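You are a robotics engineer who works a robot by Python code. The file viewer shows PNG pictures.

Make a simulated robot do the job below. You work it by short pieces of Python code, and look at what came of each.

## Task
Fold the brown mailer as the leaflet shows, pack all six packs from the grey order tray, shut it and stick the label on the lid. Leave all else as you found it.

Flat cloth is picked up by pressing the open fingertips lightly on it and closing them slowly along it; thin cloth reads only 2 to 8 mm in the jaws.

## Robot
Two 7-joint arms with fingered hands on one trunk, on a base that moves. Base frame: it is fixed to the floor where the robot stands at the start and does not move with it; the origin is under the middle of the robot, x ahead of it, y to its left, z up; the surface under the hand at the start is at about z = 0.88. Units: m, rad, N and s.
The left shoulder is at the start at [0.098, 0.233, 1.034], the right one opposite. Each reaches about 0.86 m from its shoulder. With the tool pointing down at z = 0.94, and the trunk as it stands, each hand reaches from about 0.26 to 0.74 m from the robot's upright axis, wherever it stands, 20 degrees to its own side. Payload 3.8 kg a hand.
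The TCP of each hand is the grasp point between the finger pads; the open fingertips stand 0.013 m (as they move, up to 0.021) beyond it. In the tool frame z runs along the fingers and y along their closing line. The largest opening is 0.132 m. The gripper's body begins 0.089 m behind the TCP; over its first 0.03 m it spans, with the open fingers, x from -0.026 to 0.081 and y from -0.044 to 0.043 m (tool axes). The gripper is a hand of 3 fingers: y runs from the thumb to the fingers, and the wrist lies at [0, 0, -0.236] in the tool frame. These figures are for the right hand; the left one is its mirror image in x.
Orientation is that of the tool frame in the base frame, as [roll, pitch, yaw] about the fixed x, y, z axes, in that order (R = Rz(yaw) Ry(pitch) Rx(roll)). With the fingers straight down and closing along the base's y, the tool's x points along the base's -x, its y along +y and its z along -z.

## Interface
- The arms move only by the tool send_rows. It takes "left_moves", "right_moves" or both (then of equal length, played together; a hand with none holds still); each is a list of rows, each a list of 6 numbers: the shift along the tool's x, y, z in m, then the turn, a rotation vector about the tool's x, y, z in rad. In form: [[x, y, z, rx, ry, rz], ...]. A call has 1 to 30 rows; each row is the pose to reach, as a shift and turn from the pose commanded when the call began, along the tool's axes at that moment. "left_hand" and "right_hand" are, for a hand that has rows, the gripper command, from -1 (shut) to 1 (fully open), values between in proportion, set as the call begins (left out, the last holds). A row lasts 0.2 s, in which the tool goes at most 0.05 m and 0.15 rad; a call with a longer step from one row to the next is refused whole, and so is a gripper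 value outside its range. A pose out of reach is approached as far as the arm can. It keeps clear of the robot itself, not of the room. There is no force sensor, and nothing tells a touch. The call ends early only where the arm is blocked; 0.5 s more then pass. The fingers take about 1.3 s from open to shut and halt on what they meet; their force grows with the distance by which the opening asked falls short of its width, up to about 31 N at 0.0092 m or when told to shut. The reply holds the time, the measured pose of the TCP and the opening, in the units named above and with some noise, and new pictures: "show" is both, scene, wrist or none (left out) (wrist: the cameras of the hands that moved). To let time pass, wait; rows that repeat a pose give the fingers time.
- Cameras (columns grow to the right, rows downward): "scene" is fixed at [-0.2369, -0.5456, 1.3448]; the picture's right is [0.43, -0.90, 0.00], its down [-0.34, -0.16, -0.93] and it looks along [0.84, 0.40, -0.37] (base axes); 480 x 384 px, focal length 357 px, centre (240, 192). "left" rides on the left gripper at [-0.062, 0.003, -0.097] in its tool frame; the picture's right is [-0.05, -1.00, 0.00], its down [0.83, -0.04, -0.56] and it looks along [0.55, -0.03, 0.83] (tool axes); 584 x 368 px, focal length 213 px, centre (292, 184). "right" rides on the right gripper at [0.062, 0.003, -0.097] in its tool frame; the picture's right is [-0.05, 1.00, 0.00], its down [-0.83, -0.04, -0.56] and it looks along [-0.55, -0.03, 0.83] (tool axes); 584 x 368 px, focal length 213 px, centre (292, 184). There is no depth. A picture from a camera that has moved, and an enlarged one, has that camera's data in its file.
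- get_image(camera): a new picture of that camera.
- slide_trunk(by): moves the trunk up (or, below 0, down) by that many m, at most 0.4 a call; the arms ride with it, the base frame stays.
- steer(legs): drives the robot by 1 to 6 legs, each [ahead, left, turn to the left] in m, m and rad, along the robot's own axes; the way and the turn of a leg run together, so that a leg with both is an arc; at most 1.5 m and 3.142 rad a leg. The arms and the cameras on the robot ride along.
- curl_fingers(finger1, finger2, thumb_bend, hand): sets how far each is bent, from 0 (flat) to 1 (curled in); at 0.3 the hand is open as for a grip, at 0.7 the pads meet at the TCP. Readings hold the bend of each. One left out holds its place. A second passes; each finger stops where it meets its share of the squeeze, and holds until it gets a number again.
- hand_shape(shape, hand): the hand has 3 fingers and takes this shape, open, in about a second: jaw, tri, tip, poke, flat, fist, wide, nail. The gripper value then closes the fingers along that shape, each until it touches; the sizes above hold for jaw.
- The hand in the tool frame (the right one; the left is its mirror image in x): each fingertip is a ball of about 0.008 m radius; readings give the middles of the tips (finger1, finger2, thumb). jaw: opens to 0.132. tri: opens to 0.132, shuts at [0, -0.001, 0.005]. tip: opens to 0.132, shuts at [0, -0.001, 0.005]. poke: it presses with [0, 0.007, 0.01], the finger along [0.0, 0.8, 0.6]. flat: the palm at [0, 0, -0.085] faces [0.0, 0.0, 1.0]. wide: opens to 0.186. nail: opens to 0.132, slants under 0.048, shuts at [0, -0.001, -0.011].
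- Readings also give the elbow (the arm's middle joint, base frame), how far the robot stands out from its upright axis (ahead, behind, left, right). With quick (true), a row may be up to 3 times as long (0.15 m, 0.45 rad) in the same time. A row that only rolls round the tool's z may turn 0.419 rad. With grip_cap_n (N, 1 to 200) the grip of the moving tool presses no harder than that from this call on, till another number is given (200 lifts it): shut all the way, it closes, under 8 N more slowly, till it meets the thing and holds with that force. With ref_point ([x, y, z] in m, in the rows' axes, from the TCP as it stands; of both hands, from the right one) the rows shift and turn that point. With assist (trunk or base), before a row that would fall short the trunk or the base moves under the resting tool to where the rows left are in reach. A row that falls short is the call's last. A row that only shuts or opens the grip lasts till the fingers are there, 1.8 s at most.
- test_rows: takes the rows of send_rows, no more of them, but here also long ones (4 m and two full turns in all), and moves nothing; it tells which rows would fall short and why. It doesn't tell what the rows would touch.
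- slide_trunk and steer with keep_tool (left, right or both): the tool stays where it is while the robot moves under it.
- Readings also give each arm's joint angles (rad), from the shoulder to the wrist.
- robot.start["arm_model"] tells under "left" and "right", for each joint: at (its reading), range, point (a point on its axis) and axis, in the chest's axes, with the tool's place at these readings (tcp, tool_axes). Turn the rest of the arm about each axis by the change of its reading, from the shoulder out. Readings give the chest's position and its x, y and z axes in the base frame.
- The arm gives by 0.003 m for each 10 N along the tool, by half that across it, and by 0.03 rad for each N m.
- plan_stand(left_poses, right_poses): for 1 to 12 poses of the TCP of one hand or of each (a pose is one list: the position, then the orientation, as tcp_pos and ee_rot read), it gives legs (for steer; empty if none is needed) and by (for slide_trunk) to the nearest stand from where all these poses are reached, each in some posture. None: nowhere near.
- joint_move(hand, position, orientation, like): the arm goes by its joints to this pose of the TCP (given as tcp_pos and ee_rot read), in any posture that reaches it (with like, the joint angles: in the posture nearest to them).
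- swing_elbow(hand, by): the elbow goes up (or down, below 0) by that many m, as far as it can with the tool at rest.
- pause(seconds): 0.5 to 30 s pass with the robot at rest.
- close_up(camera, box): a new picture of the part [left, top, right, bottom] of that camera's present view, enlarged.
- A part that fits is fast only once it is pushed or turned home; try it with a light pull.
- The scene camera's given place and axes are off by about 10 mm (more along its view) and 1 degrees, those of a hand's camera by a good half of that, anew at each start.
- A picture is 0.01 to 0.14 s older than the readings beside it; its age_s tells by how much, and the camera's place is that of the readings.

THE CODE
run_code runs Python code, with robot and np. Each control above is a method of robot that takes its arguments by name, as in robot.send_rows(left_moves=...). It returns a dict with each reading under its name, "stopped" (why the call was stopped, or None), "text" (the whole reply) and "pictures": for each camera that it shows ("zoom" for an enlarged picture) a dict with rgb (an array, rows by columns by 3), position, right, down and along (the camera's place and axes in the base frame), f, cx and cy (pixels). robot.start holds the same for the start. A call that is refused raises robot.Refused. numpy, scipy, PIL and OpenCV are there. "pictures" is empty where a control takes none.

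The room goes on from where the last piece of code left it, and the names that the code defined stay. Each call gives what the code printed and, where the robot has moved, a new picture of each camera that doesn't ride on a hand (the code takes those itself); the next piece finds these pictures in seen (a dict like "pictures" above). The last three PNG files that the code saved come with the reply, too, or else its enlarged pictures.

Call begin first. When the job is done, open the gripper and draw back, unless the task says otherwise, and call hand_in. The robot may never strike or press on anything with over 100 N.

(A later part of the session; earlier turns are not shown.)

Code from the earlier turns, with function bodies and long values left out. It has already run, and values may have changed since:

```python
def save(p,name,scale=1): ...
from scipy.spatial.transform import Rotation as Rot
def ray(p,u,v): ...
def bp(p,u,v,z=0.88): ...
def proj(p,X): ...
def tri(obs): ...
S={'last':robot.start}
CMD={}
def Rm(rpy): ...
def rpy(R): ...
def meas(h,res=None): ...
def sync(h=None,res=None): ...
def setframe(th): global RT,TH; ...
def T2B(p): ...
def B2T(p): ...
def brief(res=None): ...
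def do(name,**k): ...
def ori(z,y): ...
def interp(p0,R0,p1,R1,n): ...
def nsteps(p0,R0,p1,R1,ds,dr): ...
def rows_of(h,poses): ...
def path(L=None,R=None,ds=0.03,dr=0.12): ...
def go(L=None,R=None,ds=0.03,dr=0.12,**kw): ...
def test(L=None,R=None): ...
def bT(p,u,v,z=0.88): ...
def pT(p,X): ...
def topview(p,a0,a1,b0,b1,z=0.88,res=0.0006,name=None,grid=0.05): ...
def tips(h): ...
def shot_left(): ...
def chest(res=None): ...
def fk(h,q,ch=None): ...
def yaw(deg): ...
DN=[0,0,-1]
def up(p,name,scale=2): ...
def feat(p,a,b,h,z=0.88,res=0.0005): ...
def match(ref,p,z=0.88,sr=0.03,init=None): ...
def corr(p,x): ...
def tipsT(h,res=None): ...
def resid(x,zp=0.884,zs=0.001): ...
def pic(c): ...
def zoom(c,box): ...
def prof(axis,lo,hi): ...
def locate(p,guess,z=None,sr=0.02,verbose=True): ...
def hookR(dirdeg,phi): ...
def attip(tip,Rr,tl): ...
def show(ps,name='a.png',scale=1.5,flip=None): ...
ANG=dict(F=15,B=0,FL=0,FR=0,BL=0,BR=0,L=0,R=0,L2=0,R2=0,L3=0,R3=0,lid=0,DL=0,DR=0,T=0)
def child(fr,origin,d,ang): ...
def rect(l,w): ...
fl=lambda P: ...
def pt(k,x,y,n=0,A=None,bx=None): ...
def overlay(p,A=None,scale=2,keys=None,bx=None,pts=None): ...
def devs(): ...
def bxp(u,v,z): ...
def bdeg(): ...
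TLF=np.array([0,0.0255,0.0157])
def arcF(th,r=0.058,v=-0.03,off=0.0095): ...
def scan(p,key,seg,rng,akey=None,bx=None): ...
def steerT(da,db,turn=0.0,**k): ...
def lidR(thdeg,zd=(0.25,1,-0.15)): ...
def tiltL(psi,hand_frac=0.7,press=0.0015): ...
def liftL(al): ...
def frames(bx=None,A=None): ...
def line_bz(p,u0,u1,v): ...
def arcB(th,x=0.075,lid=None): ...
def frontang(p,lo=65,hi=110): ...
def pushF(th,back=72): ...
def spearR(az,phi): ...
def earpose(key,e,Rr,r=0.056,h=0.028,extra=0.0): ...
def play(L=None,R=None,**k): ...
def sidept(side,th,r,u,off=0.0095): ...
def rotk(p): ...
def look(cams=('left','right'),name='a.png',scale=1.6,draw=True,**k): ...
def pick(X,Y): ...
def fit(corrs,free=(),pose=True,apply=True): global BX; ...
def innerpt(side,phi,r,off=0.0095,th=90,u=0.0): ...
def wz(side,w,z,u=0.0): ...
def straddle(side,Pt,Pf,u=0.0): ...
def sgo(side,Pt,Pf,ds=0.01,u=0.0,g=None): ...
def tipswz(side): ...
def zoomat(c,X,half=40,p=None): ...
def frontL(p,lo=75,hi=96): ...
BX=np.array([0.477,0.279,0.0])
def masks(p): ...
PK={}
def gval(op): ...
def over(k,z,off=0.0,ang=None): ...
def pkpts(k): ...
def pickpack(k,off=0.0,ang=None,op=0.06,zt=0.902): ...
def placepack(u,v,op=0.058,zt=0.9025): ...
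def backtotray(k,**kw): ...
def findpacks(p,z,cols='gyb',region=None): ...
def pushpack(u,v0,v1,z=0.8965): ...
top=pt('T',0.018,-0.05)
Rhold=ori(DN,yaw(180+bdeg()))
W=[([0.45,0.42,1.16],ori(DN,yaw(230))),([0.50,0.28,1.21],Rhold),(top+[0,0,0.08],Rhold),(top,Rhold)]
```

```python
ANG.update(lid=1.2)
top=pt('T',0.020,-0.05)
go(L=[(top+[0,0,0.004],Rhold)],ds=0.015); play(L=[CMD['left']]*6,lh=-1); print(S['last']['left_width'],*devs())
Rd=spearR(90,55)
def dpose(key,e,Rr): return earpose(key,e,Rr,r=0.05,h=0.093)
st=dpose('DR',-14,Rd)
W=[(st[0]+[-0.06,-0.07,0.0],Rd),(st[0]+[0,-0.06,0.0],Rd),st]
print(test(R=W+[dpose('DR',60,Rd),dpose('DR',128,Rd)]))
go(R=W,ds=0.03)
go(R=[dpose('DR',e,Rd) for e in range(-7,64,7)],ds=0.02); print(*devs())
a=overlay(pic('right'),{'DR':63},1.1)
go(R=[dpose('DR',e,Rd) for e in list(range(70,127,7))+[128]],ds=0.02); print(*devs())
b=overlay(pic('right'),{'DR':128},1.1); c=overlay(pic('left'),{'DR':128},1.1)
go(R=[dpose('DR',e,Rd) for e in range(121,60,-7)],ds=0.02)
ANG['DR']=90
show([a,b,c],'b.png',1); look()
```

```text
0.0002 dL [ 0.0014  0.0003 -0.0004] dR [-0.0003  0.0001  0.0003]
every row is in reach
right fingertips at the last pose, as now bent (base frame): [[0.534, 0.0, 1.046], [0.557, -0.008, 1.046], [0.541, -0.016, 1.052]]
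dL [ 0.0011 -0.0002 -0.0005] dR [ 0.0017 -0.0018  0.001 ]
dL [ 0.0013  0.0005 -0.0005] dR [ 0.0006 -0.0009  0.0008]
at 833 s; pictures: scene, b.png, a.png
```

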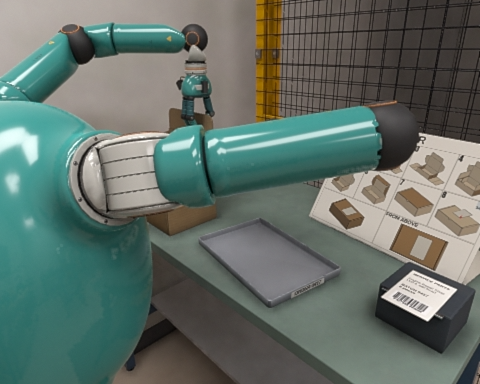

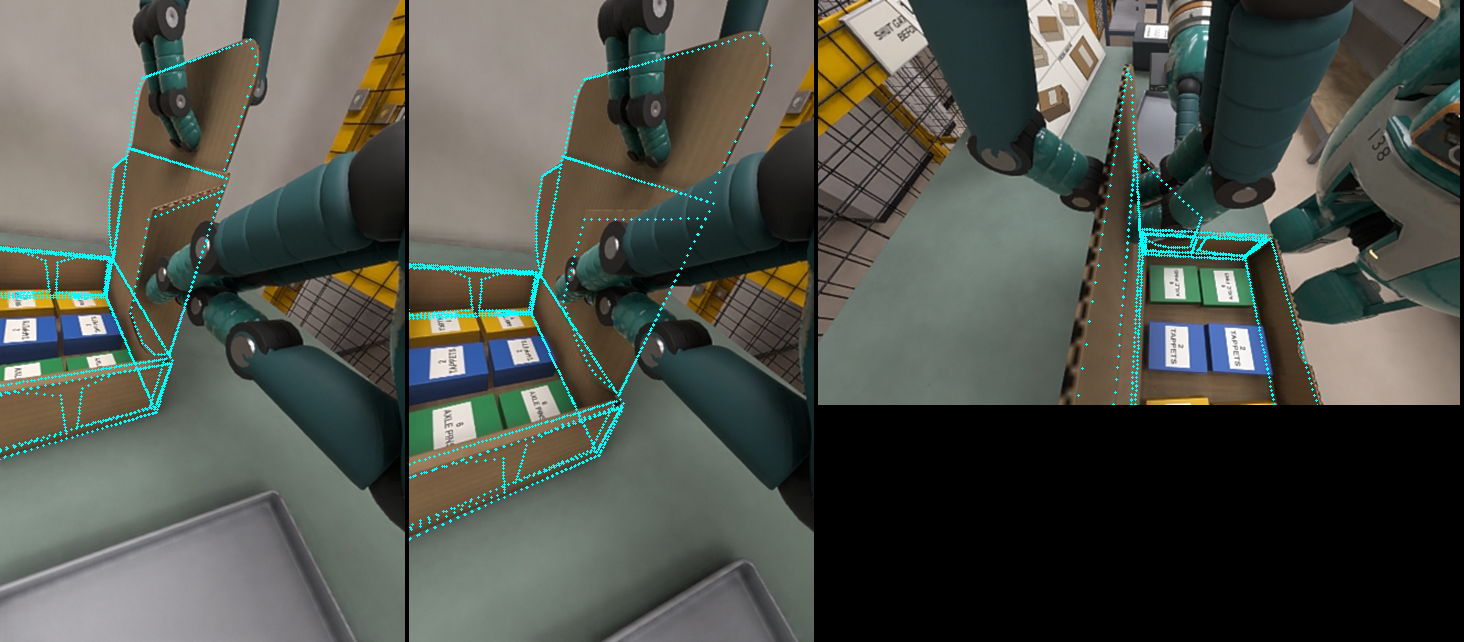

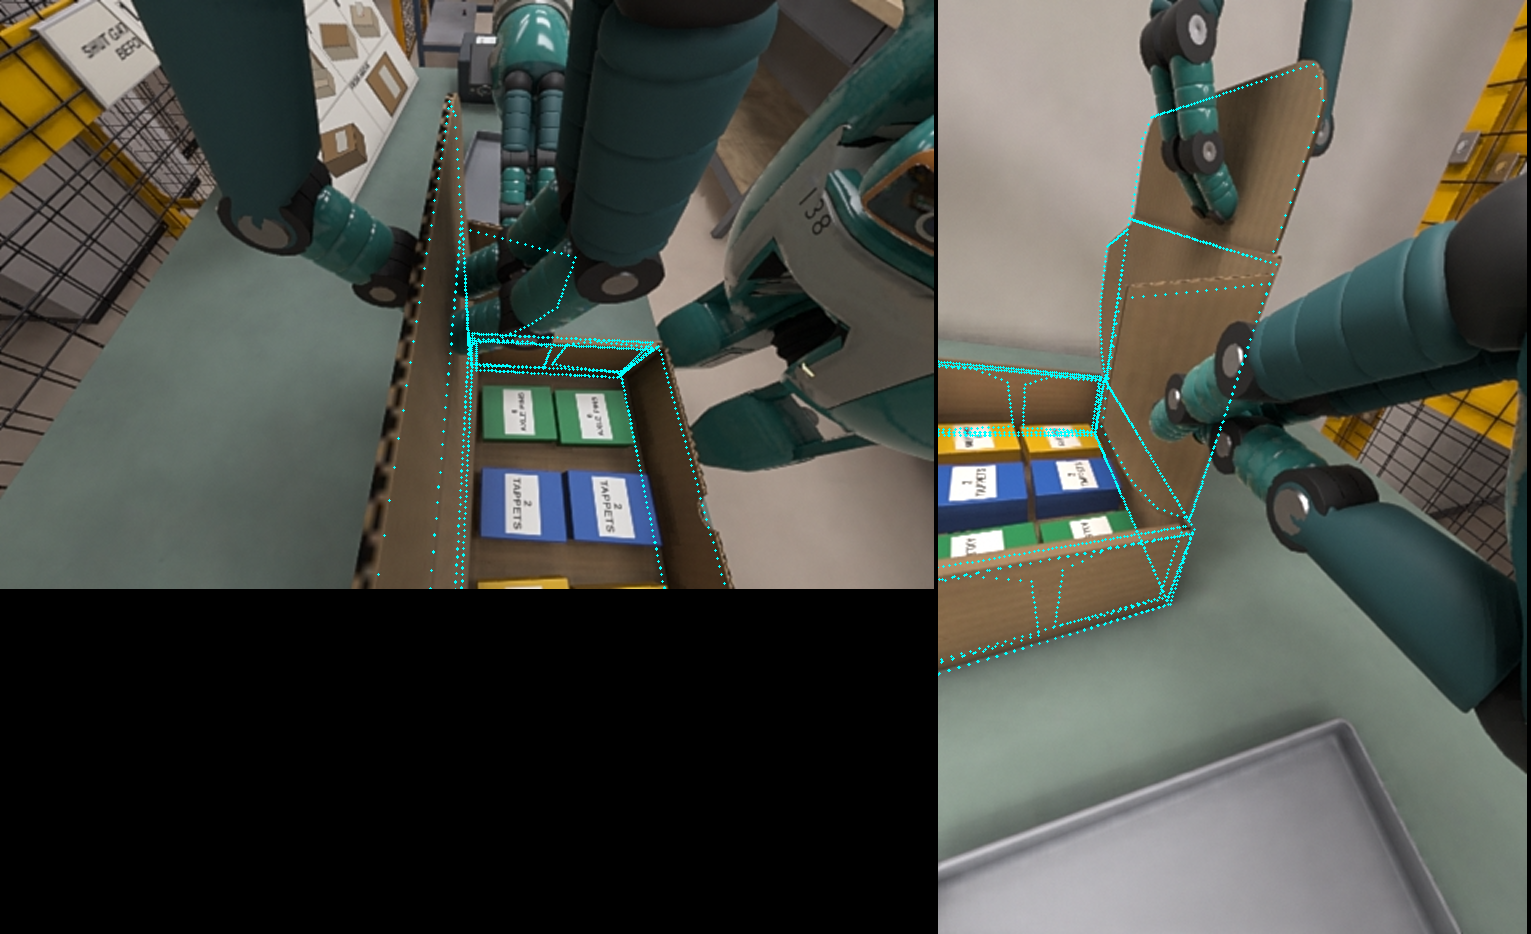

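```python
go(R=[(dpose('DR',60,Rd)[0]+[-0.01,-0.06,0.03],Rd)],ds=0.03)
play(L=[CMD['left']]*4,lh=-0.2)
go(L=[(top+[0,0,0.085],Rhold)],ds=0.02); a=pic('left')
Rld=spearR(270,20)
go(L=[([0.50,0.36,1.21],ori(DN,yaw(215))),([0.48,0.50,1.12],spearR(265,12))],ds=0.03); brief()
do('hand_shape',shape='flat',hand='left'); do('hand_shape',shape='jaw',hand='right')
Rhr=ori([0,0.42,-0.91],yaw(bdeg())); topR=pt('T',0.024,0.045)
W=[([0.53,0.10,1.20],ori([0,0.5,-0.87],yaw(45))),(topR+[0,-0.05,0.09],Rhr),(topR+[0,-0.002,0.004],Rhr)]
print(test(R=W))
stl=dpose('DL',-14,Rld); print(test(L=[(stl[0]+[0,0.045,0],Rld),stl,dpose('DL',128,Rld)]))
look((a,),scale=1.6)
```

```text
l T [0.4786 0.499  1.1198] z [-0.02 -0.21 -0.98] y [-0.09 -0.97  0.21] w 0.0521 elb [0.185 0.566 1.337] q [2.086, 1.438, -1.827, 1.457, -0.935, 1.562, 1.632]
r T [0.5186 0.0361 1.0664] z [ 0.    0.82 -0.57] y [0.   0.57 0.82] w 0.0 elb [ 0.375 -0.417  1.246] q [1.386, 1.517, -1.232, 2.161, 2.29, -0.588, -0.771]
every row is in reach
right fingertips at the last pose, as now bent (base frame): [[0.715, 0.098, 1.133], [0.708, 0.078, 1.122], [0.577, 0.137, 1.128]]
every row is in reach
left fingertips at the last pose, as now bent (base frame): [[0.601, 0.185, 1.047], [0.623, 0.177, 1.047], [0.614, 0.187, 1.06]]
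at 842 s; pictures: scene, a.png
```

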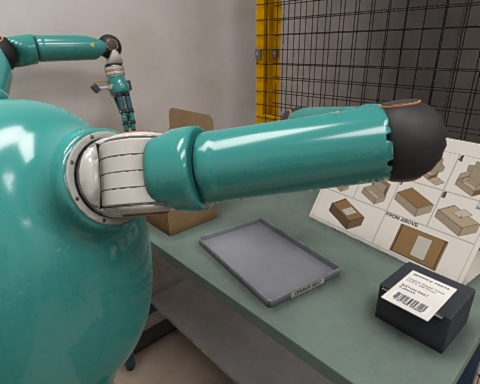

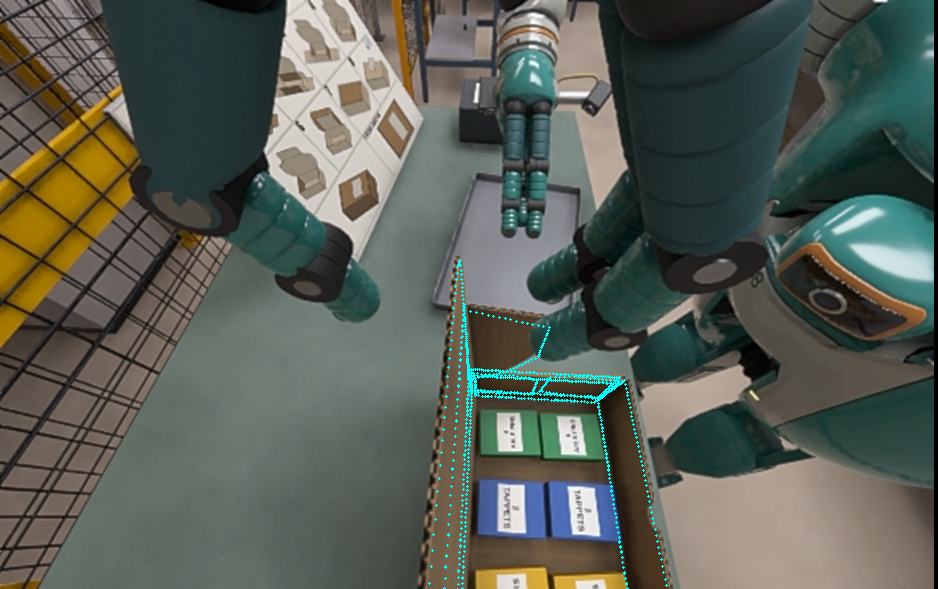

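```python
ANG.update(lid=0.8); topR=pt('T',0.024,0.045); W[1]=(topR+[0,-0.05,0.09],Rhr); W[2]=(topR+[0,-0.002,0.004],Rhr)
go(R=W[:2],ds=0.03,rh=-0.2); a=overlay(pic('right'),scale=1.1)
go(R=W[2],ds=0.015); play(R=[CMD['right']]*6,rh=-1); print(S['last']['right_width'],*devs())
stl=dpose('DL',-14,Rld)
go(L=[(stl[0]+[-0.05,0.05,0],Rld),(stl[0]+[0,0.05,0],Rld),stl],ds=0.025); brief()
go(L=[dpose('DL',e,Rld) for e in range(-7,64,7)],ds=0.02); print(*devs())
b=overlay(pic('left'),{'DL':63},1.1)
go(L=[dpose('DL',e,Rld) for e in list(range(70,127,7))+[128]],ds=0.02); print(*devs())
c=overlay(pic('left'),{'DL':128},1.1)
go(L=[dpose('DL',e,Rld) for e in range(121,60,-7)],ds=0.02)
ANG['DL']=90
show([a,b,c],'b.png',1); look(('left',))
```

```text
0.0 dL [-0.0004  0.0001 -0.0012] dR [ 0.0023 -0.0005 -0.0018]
l T [0.5981 0.4662 1.0526] z [ 0.   -0.34 -0.94] y [-0.01 -0.94  0.34] w 0.0 elb [0.303 0.514 1.287] q [1.888, 1.054, -1.817, 0.937, -0.754, 1.491, 1.524]
r T [0.571  0.3205 1.1325] z [-0.    0.42 -0.91] y [ 1.   -0.01 -0.  ] w 0.0 elb [ 0.445 -0.051  1.34 ] q [2.189, 0.391, -1.628, 1.016, 2.293, -1.145, 1.199]
dL [-0.0003  0.0011  0.0013] dR [ 0.0032 -0.0001 -0.0019]
dL [-0.0006  0.0018  0.0002] dR [ 0.002  -0.     -0.0021]
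at 860 s; pictures: scene, b.png, a.png
```

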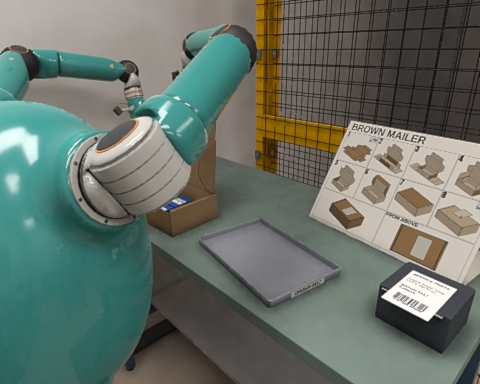

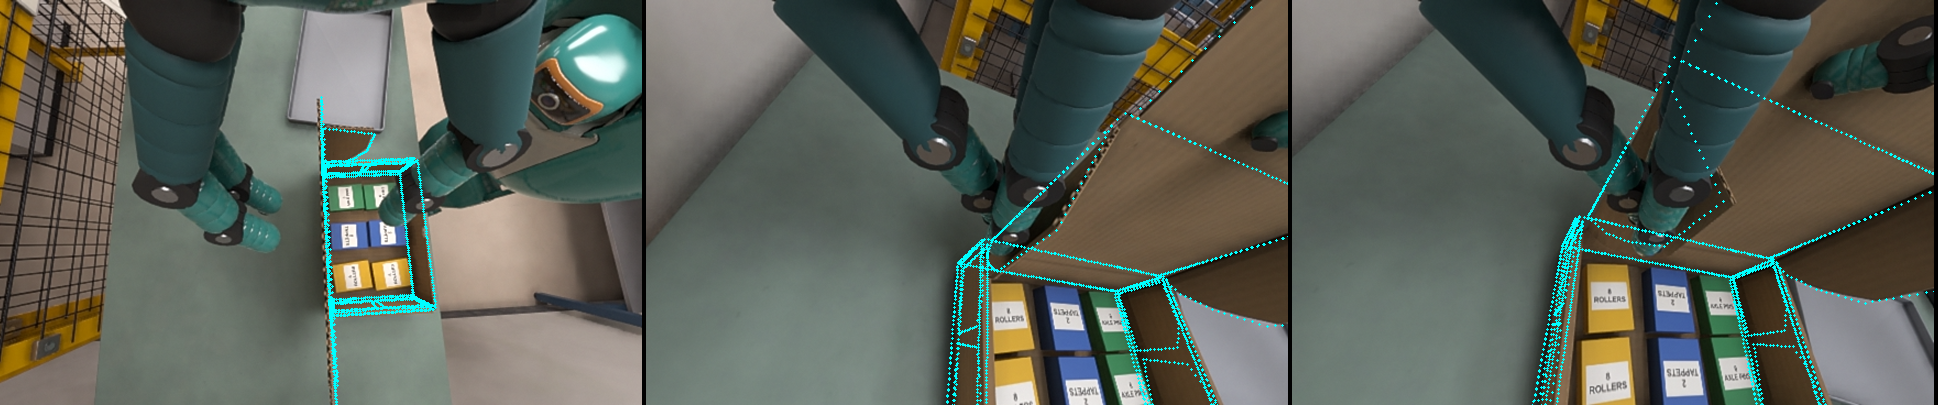

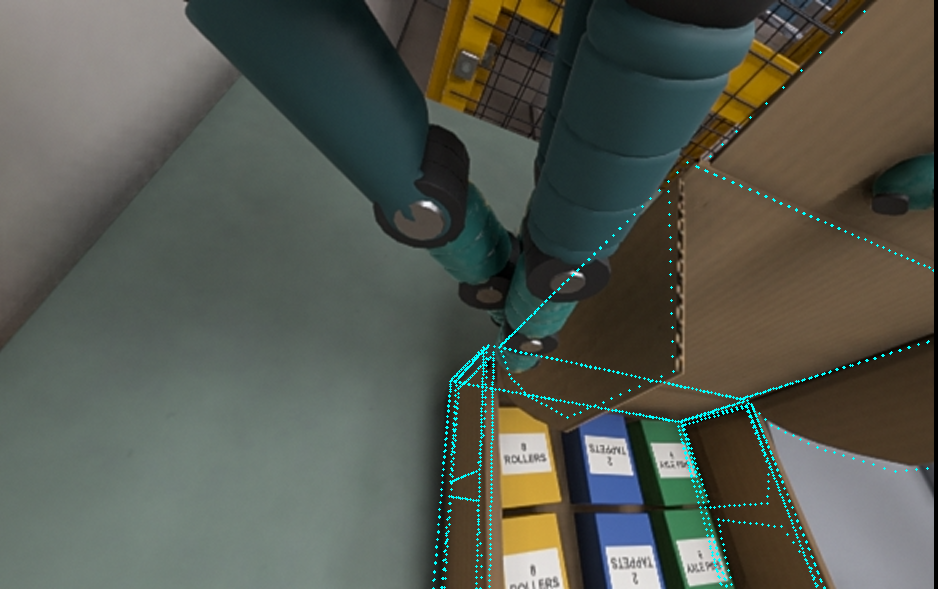

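```python
go(L=[(dpose('DL',60,Rld)[0]+[-0.03,0.05,0.02],Rld),([0.46,0.50,1.10],spearR(265,10))],ds=0.03)
def tuckpose(lid,T,s=0.052,v=-0.02,frac=0.85,lat=40):
    A={'lid':lid,'T':T}; g=np.radians(max(0,ANG['B']-90+lid+T)*frac); ax=np.array(yaw(90+bdeg()))
    Q=Rot.from_rotvec(-ax*g).as_matrix(); la=np.radians(lat)
    z=Q@(ax*np.sin(la)+np.array([0,0,-np.cos(la)])); y=Q@np.array(yaw(bdeg()))
    return attip(pt('T',s,v,A=A),ori(z,y),[0,0,0.0045])
play(R=[CMD['right']]*4,rh=-0.55)
go(R=tuckpose(0.8,0),ds=0.015)
seq=[(4,1),(8,2),(12,4),(14,7),(13,12),(12,18),(10,26),(8,35),(6,45),(4,55),(2,65),(1,75),(0,85),(0,93),(0,100)]
print(test(R=[tuckpose(*s) for s in seq]))
play(R=[CMD['right']]*6,rh=-1); print(S['last']['right_width'],*devs())
go(R=[tuckpose(*s) for s in seq[:8]],ds=0.008); print(*devs(),tips('right')); brief()
look(('left','right'),A={'lid':8,'T':35},scale=1.3)
```

```text
every row is in reach
right fingertips at the last pose, as now bent (base frame): [[0.575, 0.078, 1.122], [0.583, 0.055, 1.121], [0.572, 0.068, 1.076]]
0.0 dL [ 0.0009  0.0019 -0.0011] dR [ 0.0022 -0.0007 -0.0011]
dev right [ 0.0002 -0.0026  0.0067] 0.009
dL [ 0.0004  0.0013 -0.0001] dR [ 0.0002 -0.0026  0.0067] [[ 0.0119  0.0093  0.0046]
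 [-0.0125  0.0057  0.005 ]
 [ 0.0004 -0.0063  0.0031]]
l T [0.4604 0.5013 1.0999] z [-0.01 -0.17 -0.98] y [-0.1  -0.98  0.17] w 0.0 elb [0.165 0.578 1.335] q [2.14, 1.506, -1.899, 1.588, -0.974, 1.499, 1.669]
r T [0.5128 0.2528 1.1552] z [ 0.43  0.65 -0.63] y [ 0.83 -0.01  0.56] w 0.0 elb [ 0.394 -0.164  1.443] q [2.527, 0.77, -1.948, 2.063, 1.147, -0.51, 2.274]
at 870 s; pictures: scene, a.png
```

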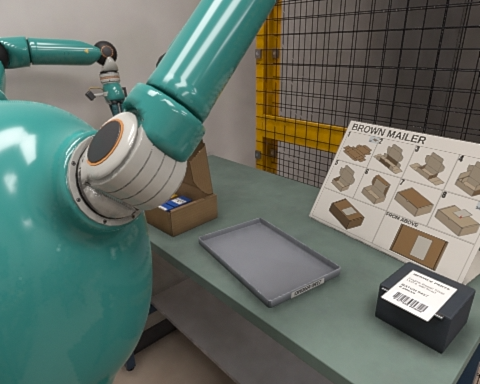

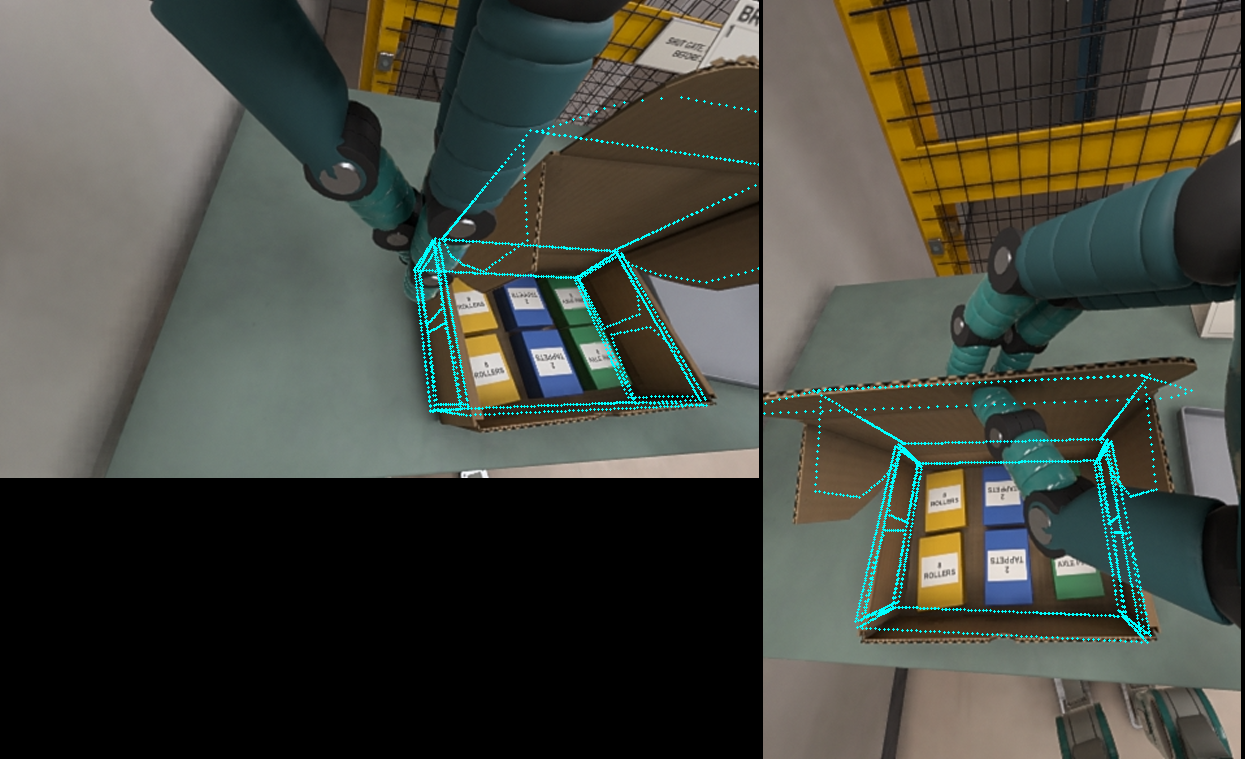

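```python
fit([('B',0.072,0.1215,445,243),('F',0.073,-0.1215,478,428),('F',0.073,0.1215,716,404),('lid',0.153,0.1138,549,152),('DL',0.064,-0.123,537,272),('T',0.063,0.103,700,68),('DL',0.064,-0.123,794,522),('F',0.073,-0.1215,861,641),('F',0.073,0.1215,1157,640)],free=('lid','T','B','F'),apply=False)
go(R=[tuckpose(*s) for s in seq[6::-1]],ds=0.008); print(*devs(),tips('right'))
play(R=[CMD['right']]*4,rh=-0.5)
go(R=[tuckpose(2,0)],ds=0.01)
look(('left','right'),A={'lid':2,'T':0},scale=1.3)
```

```text
fit [0.4718 0.273 ] 1.73 {'lid': 8.2, 'T': 8.2, 'B': 89.6, 'F': 88.0} res [ 5.1  0.7  2.   2.1  3.8  8.7 16.3  1.9  1.8]
dL [0.0005 0.0029 0.0025] dR [ 0.0012 -0.0013 -0.0005] [[ 0.0118  0.0069  0.0055]
 [-0.0125  0.0057  0.005 ]
 [-0.0004 -0.0068  0.0028]]
at 876 s; pictures: scene, a.png
```

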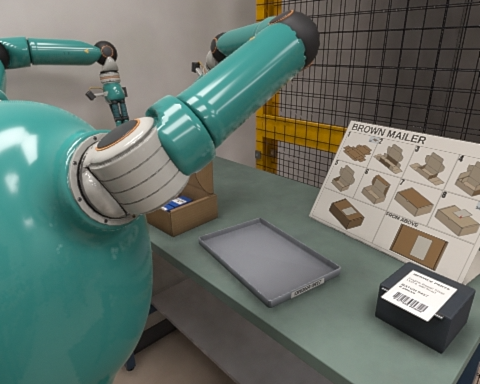

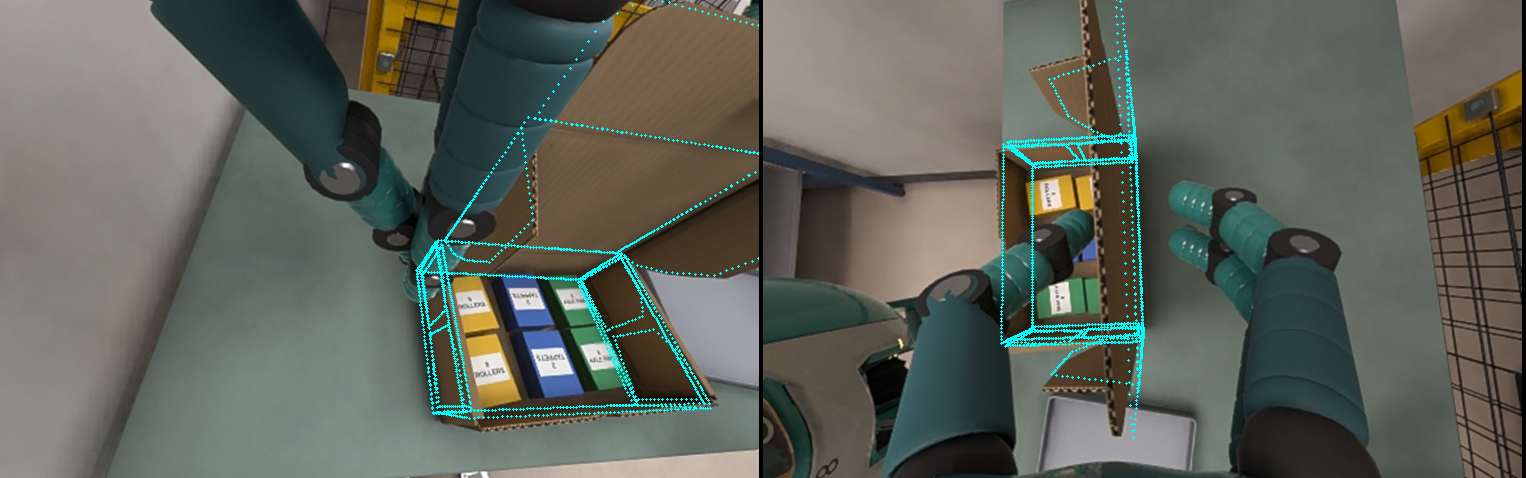

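```python
fit([('F',0.073,-0.1215,478,428),('F',0.073,0.1215,716,404),('B',0.072,0.1215,445,243),('DL',0.064,-0.123,537,236),('DL',0.064,-0.123,1030,69),('DR',0.064,0.123,1043,389),('T',0.06,-0.106,1117,434),('F',0.073,-0.1215,996,146),('F',0.073,0.1215,1004,347),('B',0.072,-0.1138,622,253)],free=('lid','T','B','F','DL','DR'))
look(S['pics'],scale=1.3)
```

```text
fit [0.469  0.2757] 1.98 {'lid': -4.0, 'T': 3.6, 'B': 90.8, 'F': 91.7, 'DL': 83.9, 'DR': 83.6} res [0.2 1.9 9.3 1.1 2.9 0.5 0.6 2.2 0.7 5.1]
at 876 s; pictures: a.png
```

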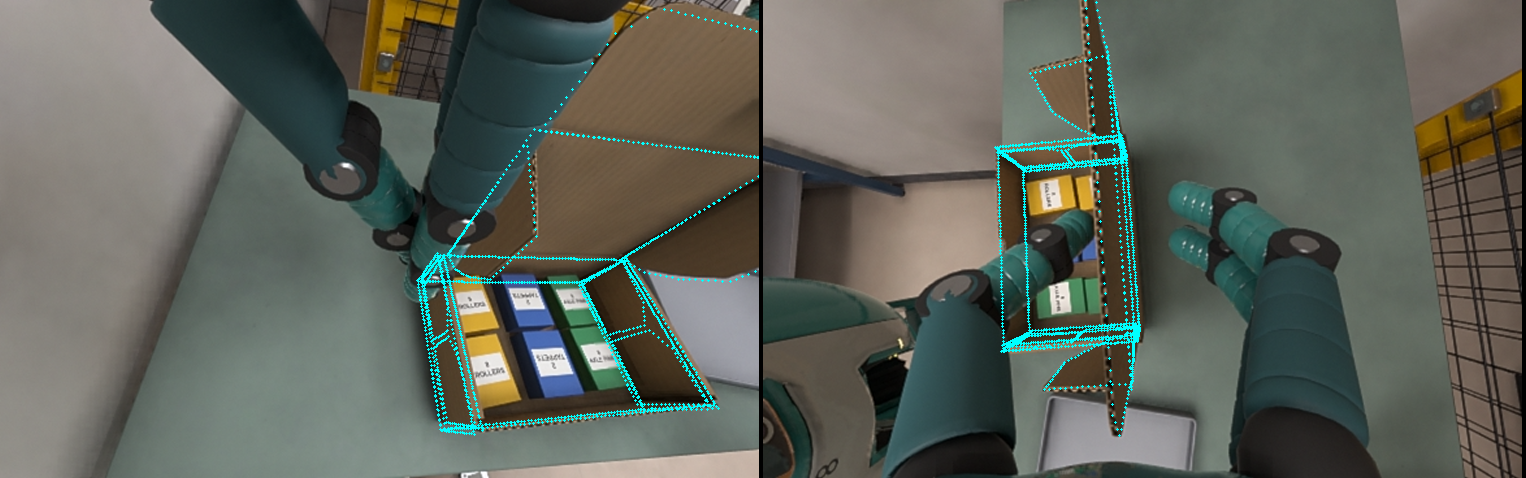

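```python
print(BX,ANG)
print(seq)
brief()
look(['scene','left','right'],'cur.png')
```

```text
[0.469  0.2757 0.0346] {'F': np.float64(91.73459426778723), 'B': np.float64(90.83315669383954), 'FL': 90, 'FR': 87, 'BL': 90, 'BR': 90, 'L': 90, 'R': 90, 'L2': 90, 'R2': 90, 'L3': 90, 'R3': 90, 'lid': np.float64(-3.9909487770494474), 'DL': np.float64(83.9461684737939), 'DR': np.float64(83.61754952628321), 'T': np.float64(3.5567760270698106)}
[(4, 1), (8, 2), (12, 4), (14, 7), (13, 12), (12, 18), (10, 26), (8, 35), (6, 45), (4, 55), (2, 65), (1, 75), (0, 85), (0, 93), (0, 100)]
l T [0.4607 0.5019 1.1003] z [-0.01 -0.17 -0.98] y [-0.09 -0.98  0.17] w 0.0 elb [0.167 0.578 1.336] q [2.145, 1.51, -1.897, 1.592, -0.976, 1.503, 1.67]
r T [0.5677 0.2548 1.1615] z [ 0.    0.64 -0.77] y [ 1.   -0.01 -0.  ] w 0.0328 elb [ 0.461 -0.176  1.351] q [2.136, 0.789, -1.606, 1.503, 2.306, -0.827, 1.208]
at 876 s; pictures: none, as the robot has not moved
```

View /tmp/cur.png

```text
The path /tmp/cur.png does not exist. Please provide a valid path.
```

```python
import os; print(os.getcwd())
look(['scene'],'s.png',scale=2.5,draw=False)
look(['left','right'],'cur.png',draw=False)
```

```text
/workdir/runs/start0
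at 876 s; pictures: s.png, cur.png
```

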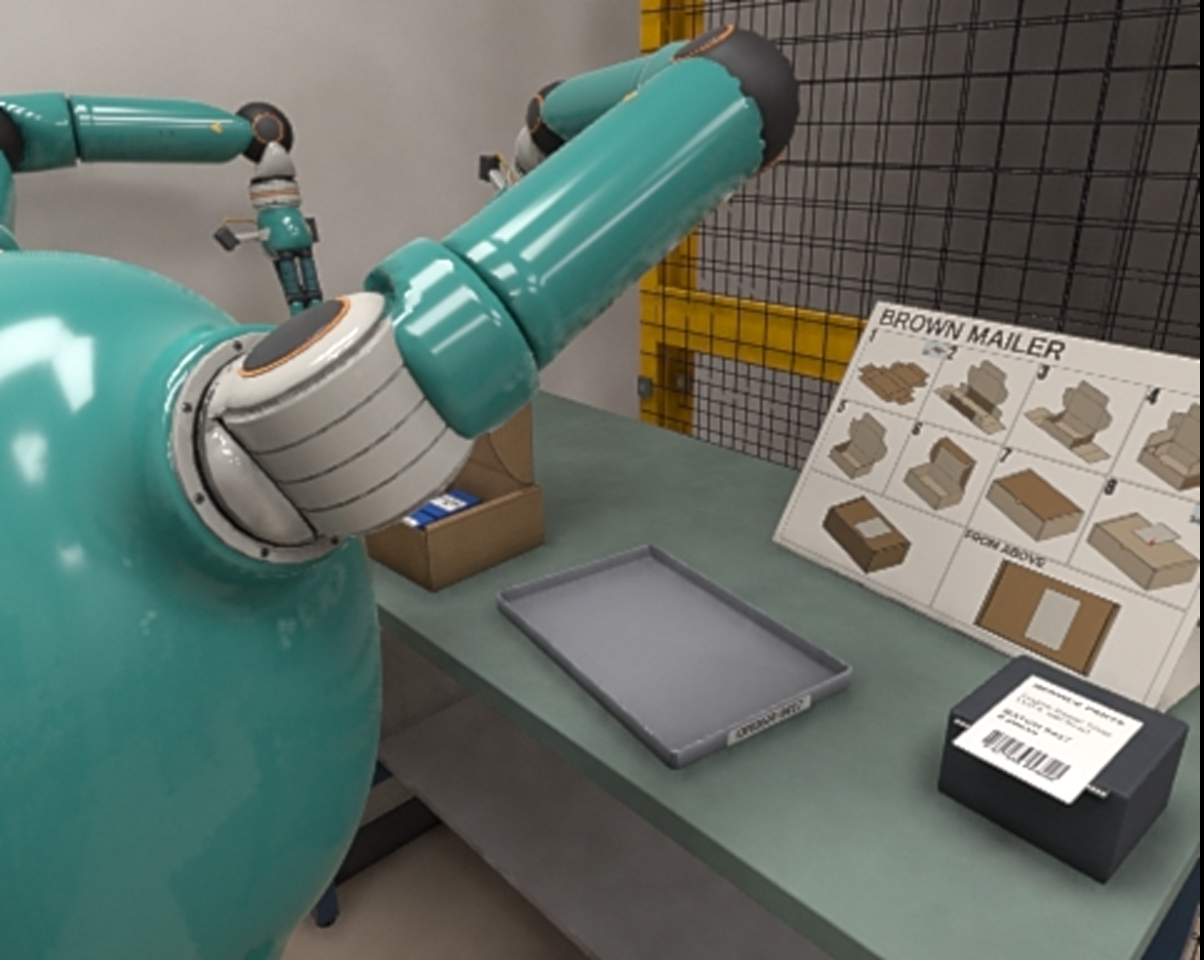

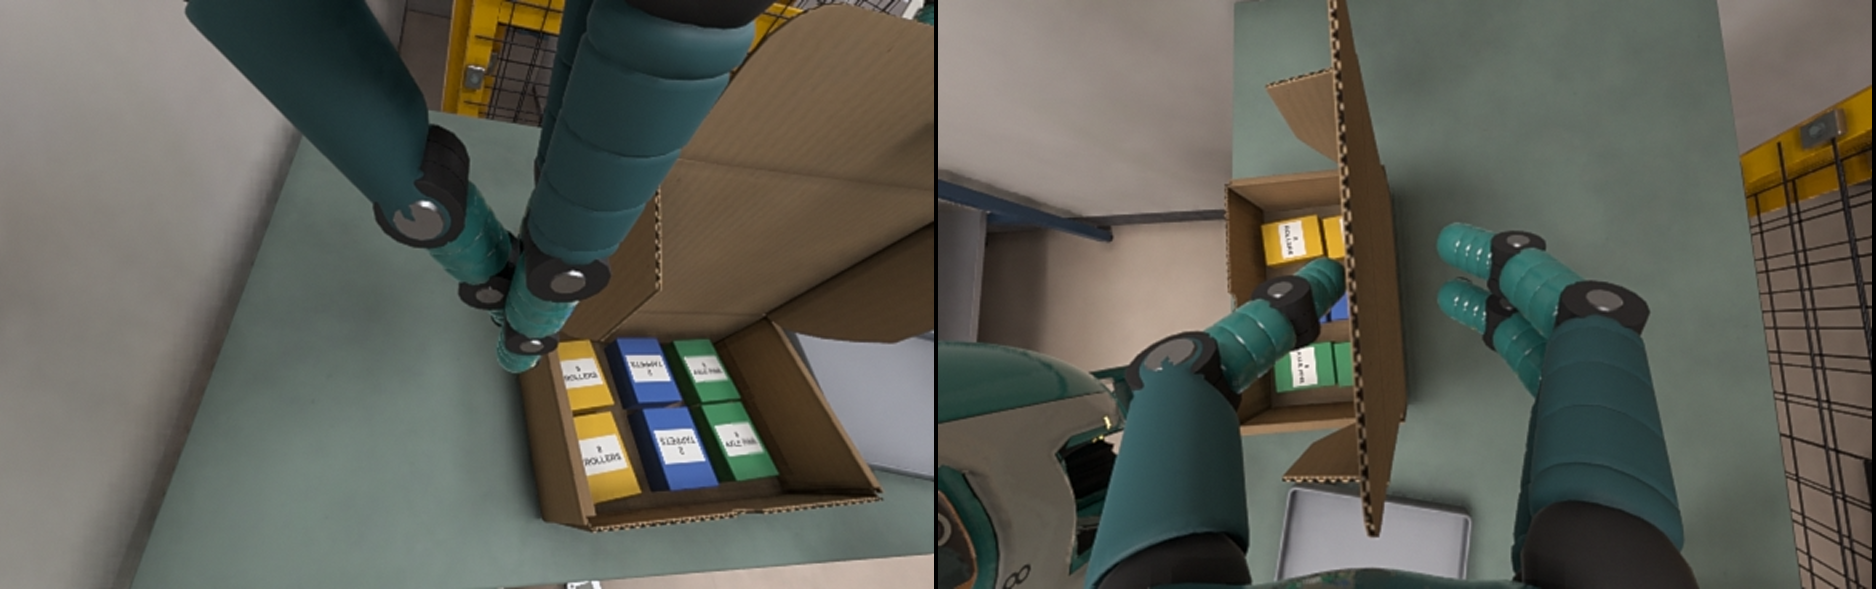

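```python
play(R=[CMD['right']]*3,rh=0.0)
Rs=spearR(-40,62)
tip0=np.array([0.555,0.28,1.088])
zs=B2T(Rs[:,2])
pre=attip(tip0-np.array([0.075,-0.02,-0.035]),Rs,TLF)
mid=(np.array([0.45,0.42,1.15]),spearR(-65,35))
print(pre[0])
test(L=[mid,pre,attip(tip0-np.array([0.01,0,0]),Rs,TLF)])
look(['left','right'],'cur.png',draw=True)
```

```text
[0.4596 0.3159 1.1079]
at 877 s; pictures: scene, cur.png
```

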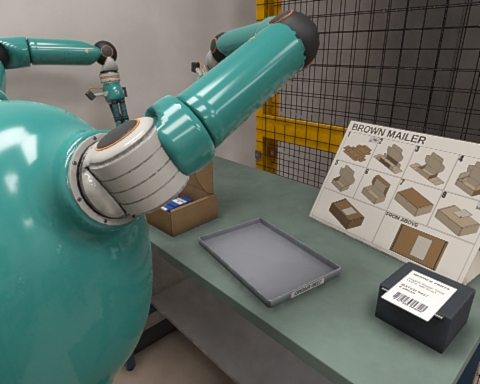

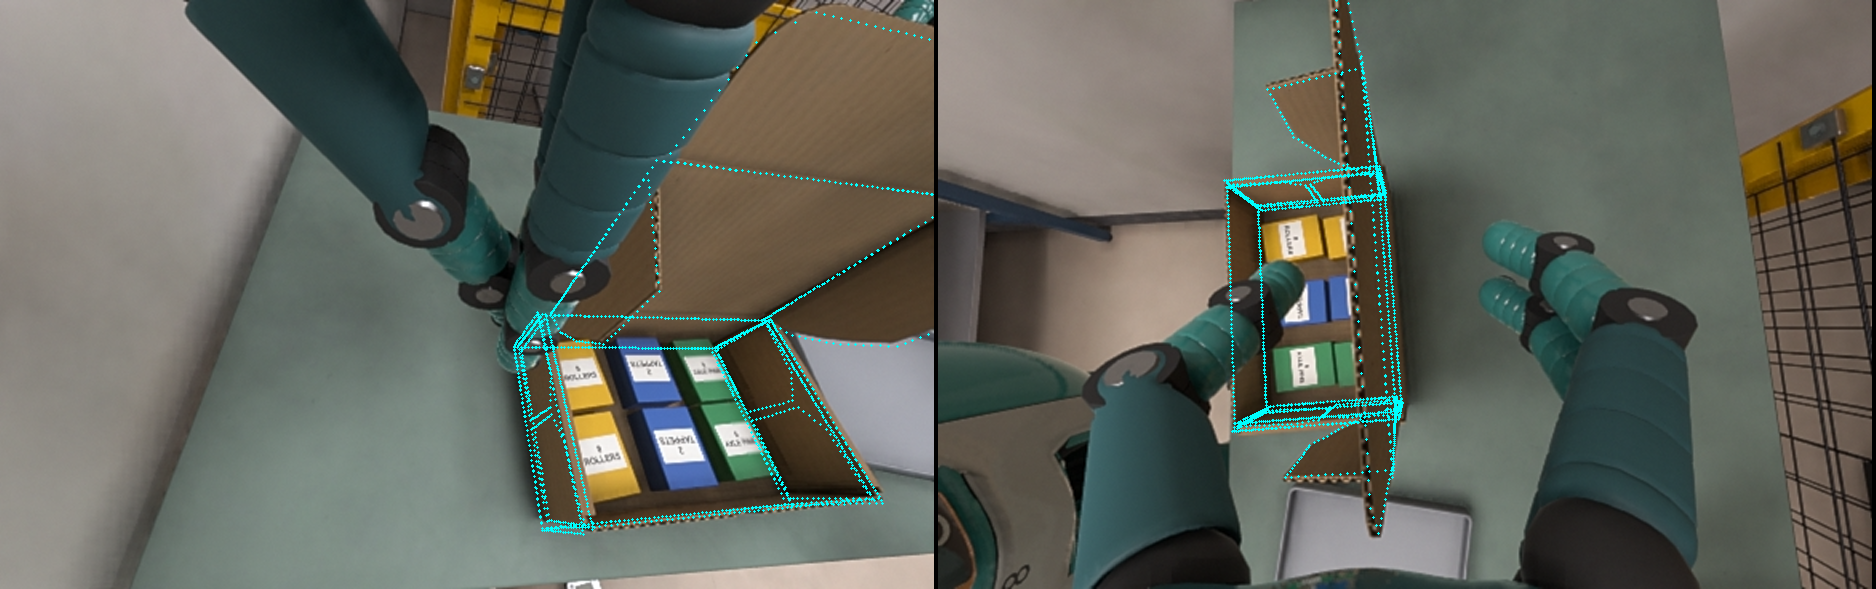

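```python
print(test(L=[mid,pre,attip(tip0-np.array([0.01,0,0]),Rs,TLF)]))
print(pt('lid',0.133,0.005), pt('T',0.052,-0.02), frames()['lid'])
```

```text
left hand would fall short: row 2, 3 (row 2: joint 7 at its end (1 is at the shoulder); short by 0.006 m and 0.035 rad; another posture of the arm reaches the last pose; with assist the robot looks for a place from which the rows are in reach)
left fingertips at the last pose, as now bent (base frame): [[0.597, 0.075, 1.086], [0.617, 0.087, 1.086], [0.6, 0.092, 1.091]]
[0.5541 0.2837 1.0863] [0.5557 0.2587 1.1583] (array([0.5469, 0.2784, 0.9535]), array([0.0551, 0.0019, 0.9985]), array([-0.0346,  0.9994,  0.    ]), array([-0.9979, -0.0346,  0.0551]))
at 877 s; pictures: scene
```

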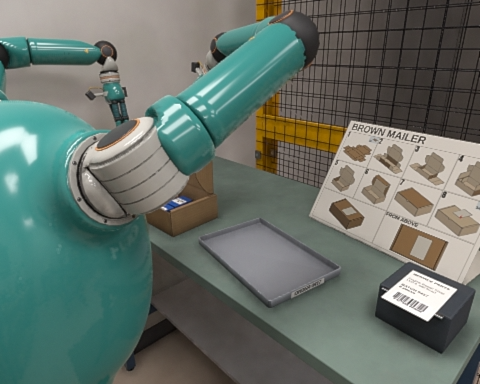

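```python
def rollz(Rr,deg): return Rr@Rot.from_euler('z',deg,degrees=True).as_matrix()
for az,ph in [(-40,62),(-40,52),(-50,55)]:
  for ro in [0,-20,-40,20]:
    Rs=rollz(spearR(az,ph),ro)
    pre=attip(tip0-np.array([0.075,-0.02,-0.035]),Rs,TLF)
    t=test(L=[pre,attip(tip0-np.array([0.01,0,0]),Rs,TLF)])
    print(az,ph,ro,B2T(Rs[:,1]).round(2),t.split('\n')[0][:130])
print(robot.start['arm_model']['left'].keys() if isinstance(robot.start['arm_model']['left'],dict) else type(robot.start['arm_model']['left']))
print([j['range'] for j in robot.start['arm_model']['left']['joints']])
```

```text
-40 62 0 [ 0.37 -0.29  0.88] left hand would fall short: row 1, 2 (row 1: joint 7 at its end (1 is at the shoulder); short by 0.005 m and 0.035 rad; another po
-40 62 -20 [ 0.56 -0.    0.83] left hand would fall short: row 1, 2 (row 1: joint 3, 7 at its end (1 is at the shoulder); short by 0.015 m and 0.122 rad; another
-40 62 -40 [0.68 0.28 0.68] left hand would fall short: row 1, 2 (row 1: joint 3, 7 at its end (1 is at the shoulder); short by 0.03 m and 0.262 rad; another 
-40 62 20 [ 0.14 -0.54  0.83] every row is in reach
-40 52 0 [ 0.49 -0.38  0.79] left hand would fall short: row 1, 2 (row 1: joint 7 at its end (1 is at the shoulder); short by 0.009 m and 0.052 rad; another po
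-40 52 -20 [ 0.67 -0.09  0.74] left hand would fall short: row 1, 2 (row 1: joint 7 at its end (1 is at the shoulder); short by 0.03 m and 0.244 rad; another pos
-40 52 -40 [0.77 0.22 0.6 ] left hand would fall short: row 1, 2 (row 1: joint 3, 7 at its end (1 is at the shoulder); short by 0.042 m and 0.367 rad; another
-40 52 20 [ 0.25 -0.63  0.74] every row is in reach
-50 55 0 [ 0.38 -0.43  0.82] every row is in reach
-50 55 -20 [ 0.61 -0.17  0.77] every row is in reach
-50 55 -40 [0.77 0.1  0.63] left hand would fall short: row 1 (row 1: joint 3, 7 at its end (1 is at the shoulder); short by 0.01 m and 0.087 rad; another pos
-50 55 20 [ 0.11 -0.63  0.77] every row is in reach
dict_keys(['at', 'range', 'point', 'axis', 'slides', 'tcp', 'tool_axes'])
Traceback (most recent call last):
  File "code121", line 9, in <module>
    print([j['range'] for j in robot.start['arm_model']['left']['joints']])
                               ~~~~~~~~~~~~~~~~~~~~~~~~~~~~~~~~^^^^^^^^^^
KeyError: 'joints'
at 877 s; pictures: scene
```

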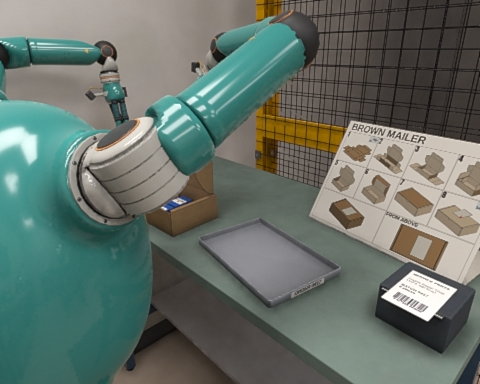

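```python
Rs=rollz(spearR(-42,60),15)
pre=attip(tip0-np.array([0.075,-0.02,-0.03]),Rs,TLF)
mid=(np.array([0.44,0.43,1.15]),spearR(-68,35))
print(test(L=[mid,pre]))
go(L=[mid,pre]); brief(); print(tipsT('left'))
look(['left','right'],'cur.png',draw=True)
```

```text
every row is in reach
left fingertips at the last pose, as now bent (base frame): [[0.542, 0.118, 1.113], [0.564, 0.127, 1.119], [0.547, 0.134, 1.121]]
WARN left elbow b 0.6043830416221003
l T [0.4642 0.3219 1.1029] z [ 0.67 -0.55 -0.5 ] y [ 0.2  -0.51  0.84] w 0.0 elb [0.058 0.604 1.295] q [2.0, 1.871, -1.902, 2.409, -1.258, 0.265, 2.704]
r T [0.5673 0.2548 1.1613] z [ 0.    0.64 -0.77] y [ 1.   -0.01 -0.  ] w 0.0656 elb [ 0.461 -0.176  1.351] q [2.138, 0.789, -1.607, 1.503, 2.304, -0.827, 1.208]
[[0.4719 0.2931 1.1121]
 [0.4882 0.3092 1.1168]
 [0.4698 0.3105 1.1191]]
at 880 s; pictures: scene, cur.png
```

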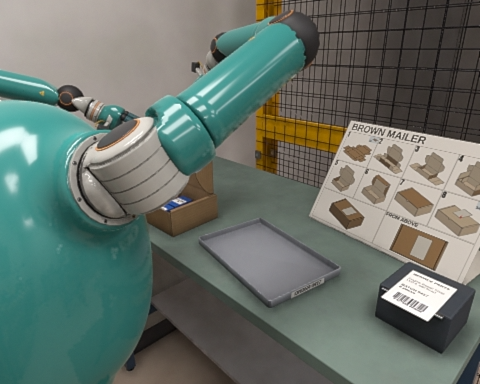

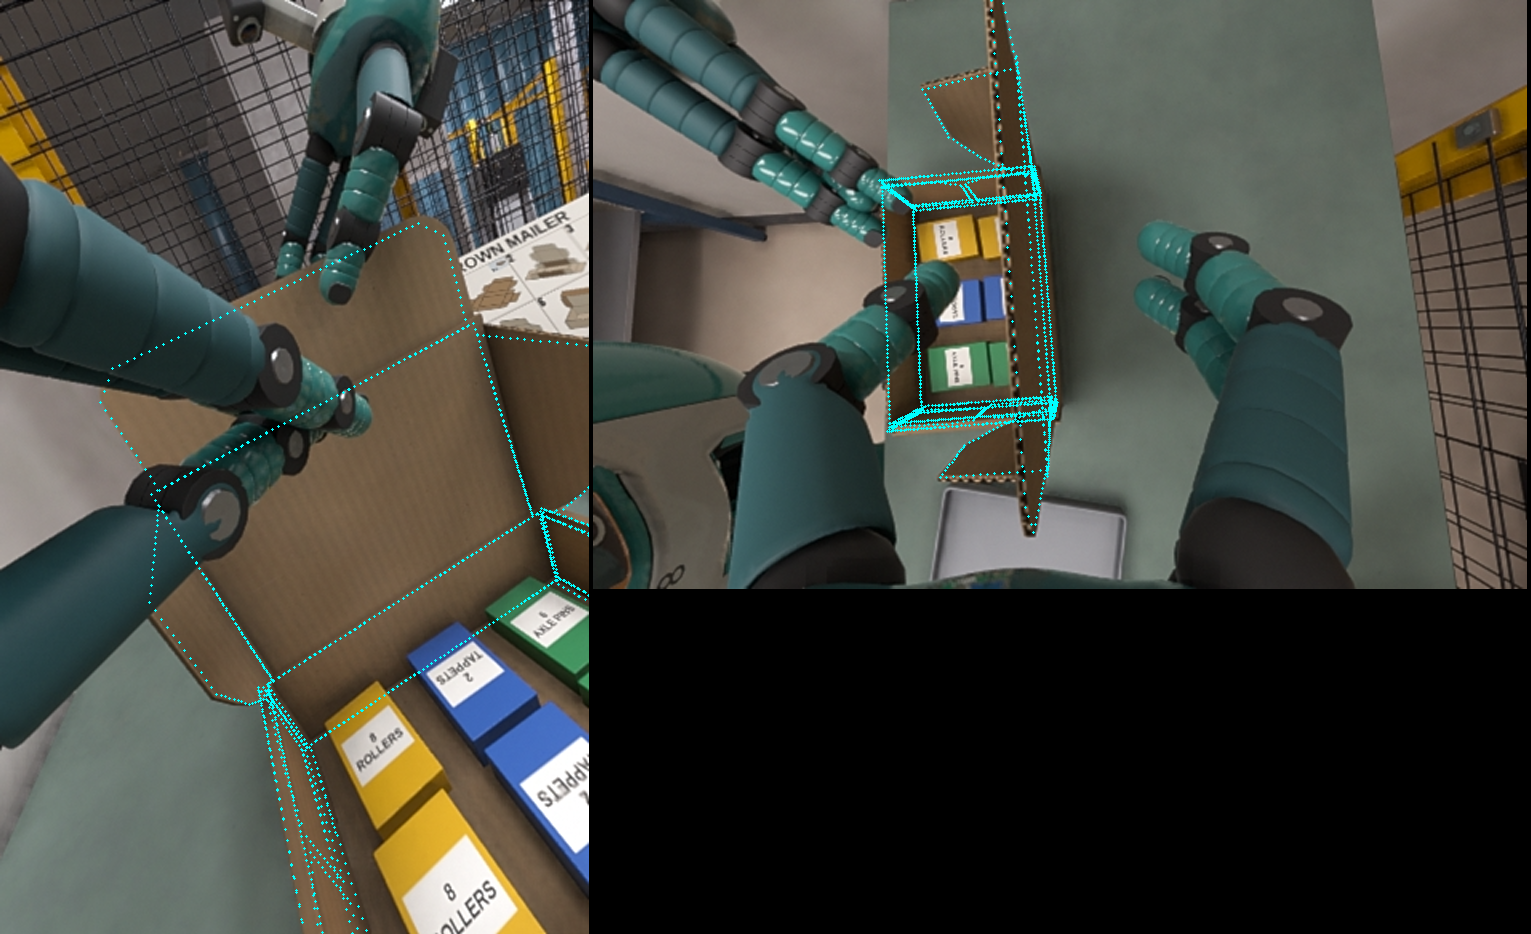

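```python
f2=tipsT('left')[1]-B2T(meas('left')[0])
def supp(s,v,gap=0.0,lid=None):
    A={} if lid is None else {'lid':lid}
    return (pt('lid',s,v,0.0095+gap,A=A)-f2,Rs)
def tp(lid,T,off=0.0,**k):
    p,Rr=tuckpose(lid,T,**k); n=frames(A={'lid':lid,'T':T})['T'][3]
    return (p+n*off,Rr)
print(supp(0.133,-0.008))
go(L=[supp(0.137,-0.002,0.02),supp(0.133,-0.008)],R=[tp(-4,3.6),tp(-4,3.6)],ds=0.015)
play(R=[CMD['right']]*4,rh=gval(0.014))
print(devs())
go(R=[tp(-4,T,0.0055) for T in (4,10,16,22,28)],ds=0.006)
print(devs(),S['last']['right_width'],tipsT('left'))
look(['left','right'],'cur.png',draw=True,A={'T':28})
```

```text
(array([0.5211, 0.2831, 1.0729]), array([[ 0.8994,  0.0201,  0.4367],
       [ 0.3754, -0.5476, -0.7478],
       [ 0.2241,  0.8365, -0.5   ]]))
WARN left elbow b 0.6045406874140552
WARN left elbow b 0.6038549300298901
('dL', array([0.0004, 0.0023, 0.0015]), 'dR', array([ 0.0024, -0.0005,  0.0007]))
WARN left elbow b 0.602344982890032
('dL', array([-0.0029,  0.0019,  0.0008]), 'dR', array([ 0.003 , -0.0008,  0.0002])) 0.0161 [[0.5235 0.2561 1.0829]
 [0.5418 0.2722 1.0862]
 [0.5235 0.2735 1.0899]]
at 888 s; pictures: scene, cur.png
```

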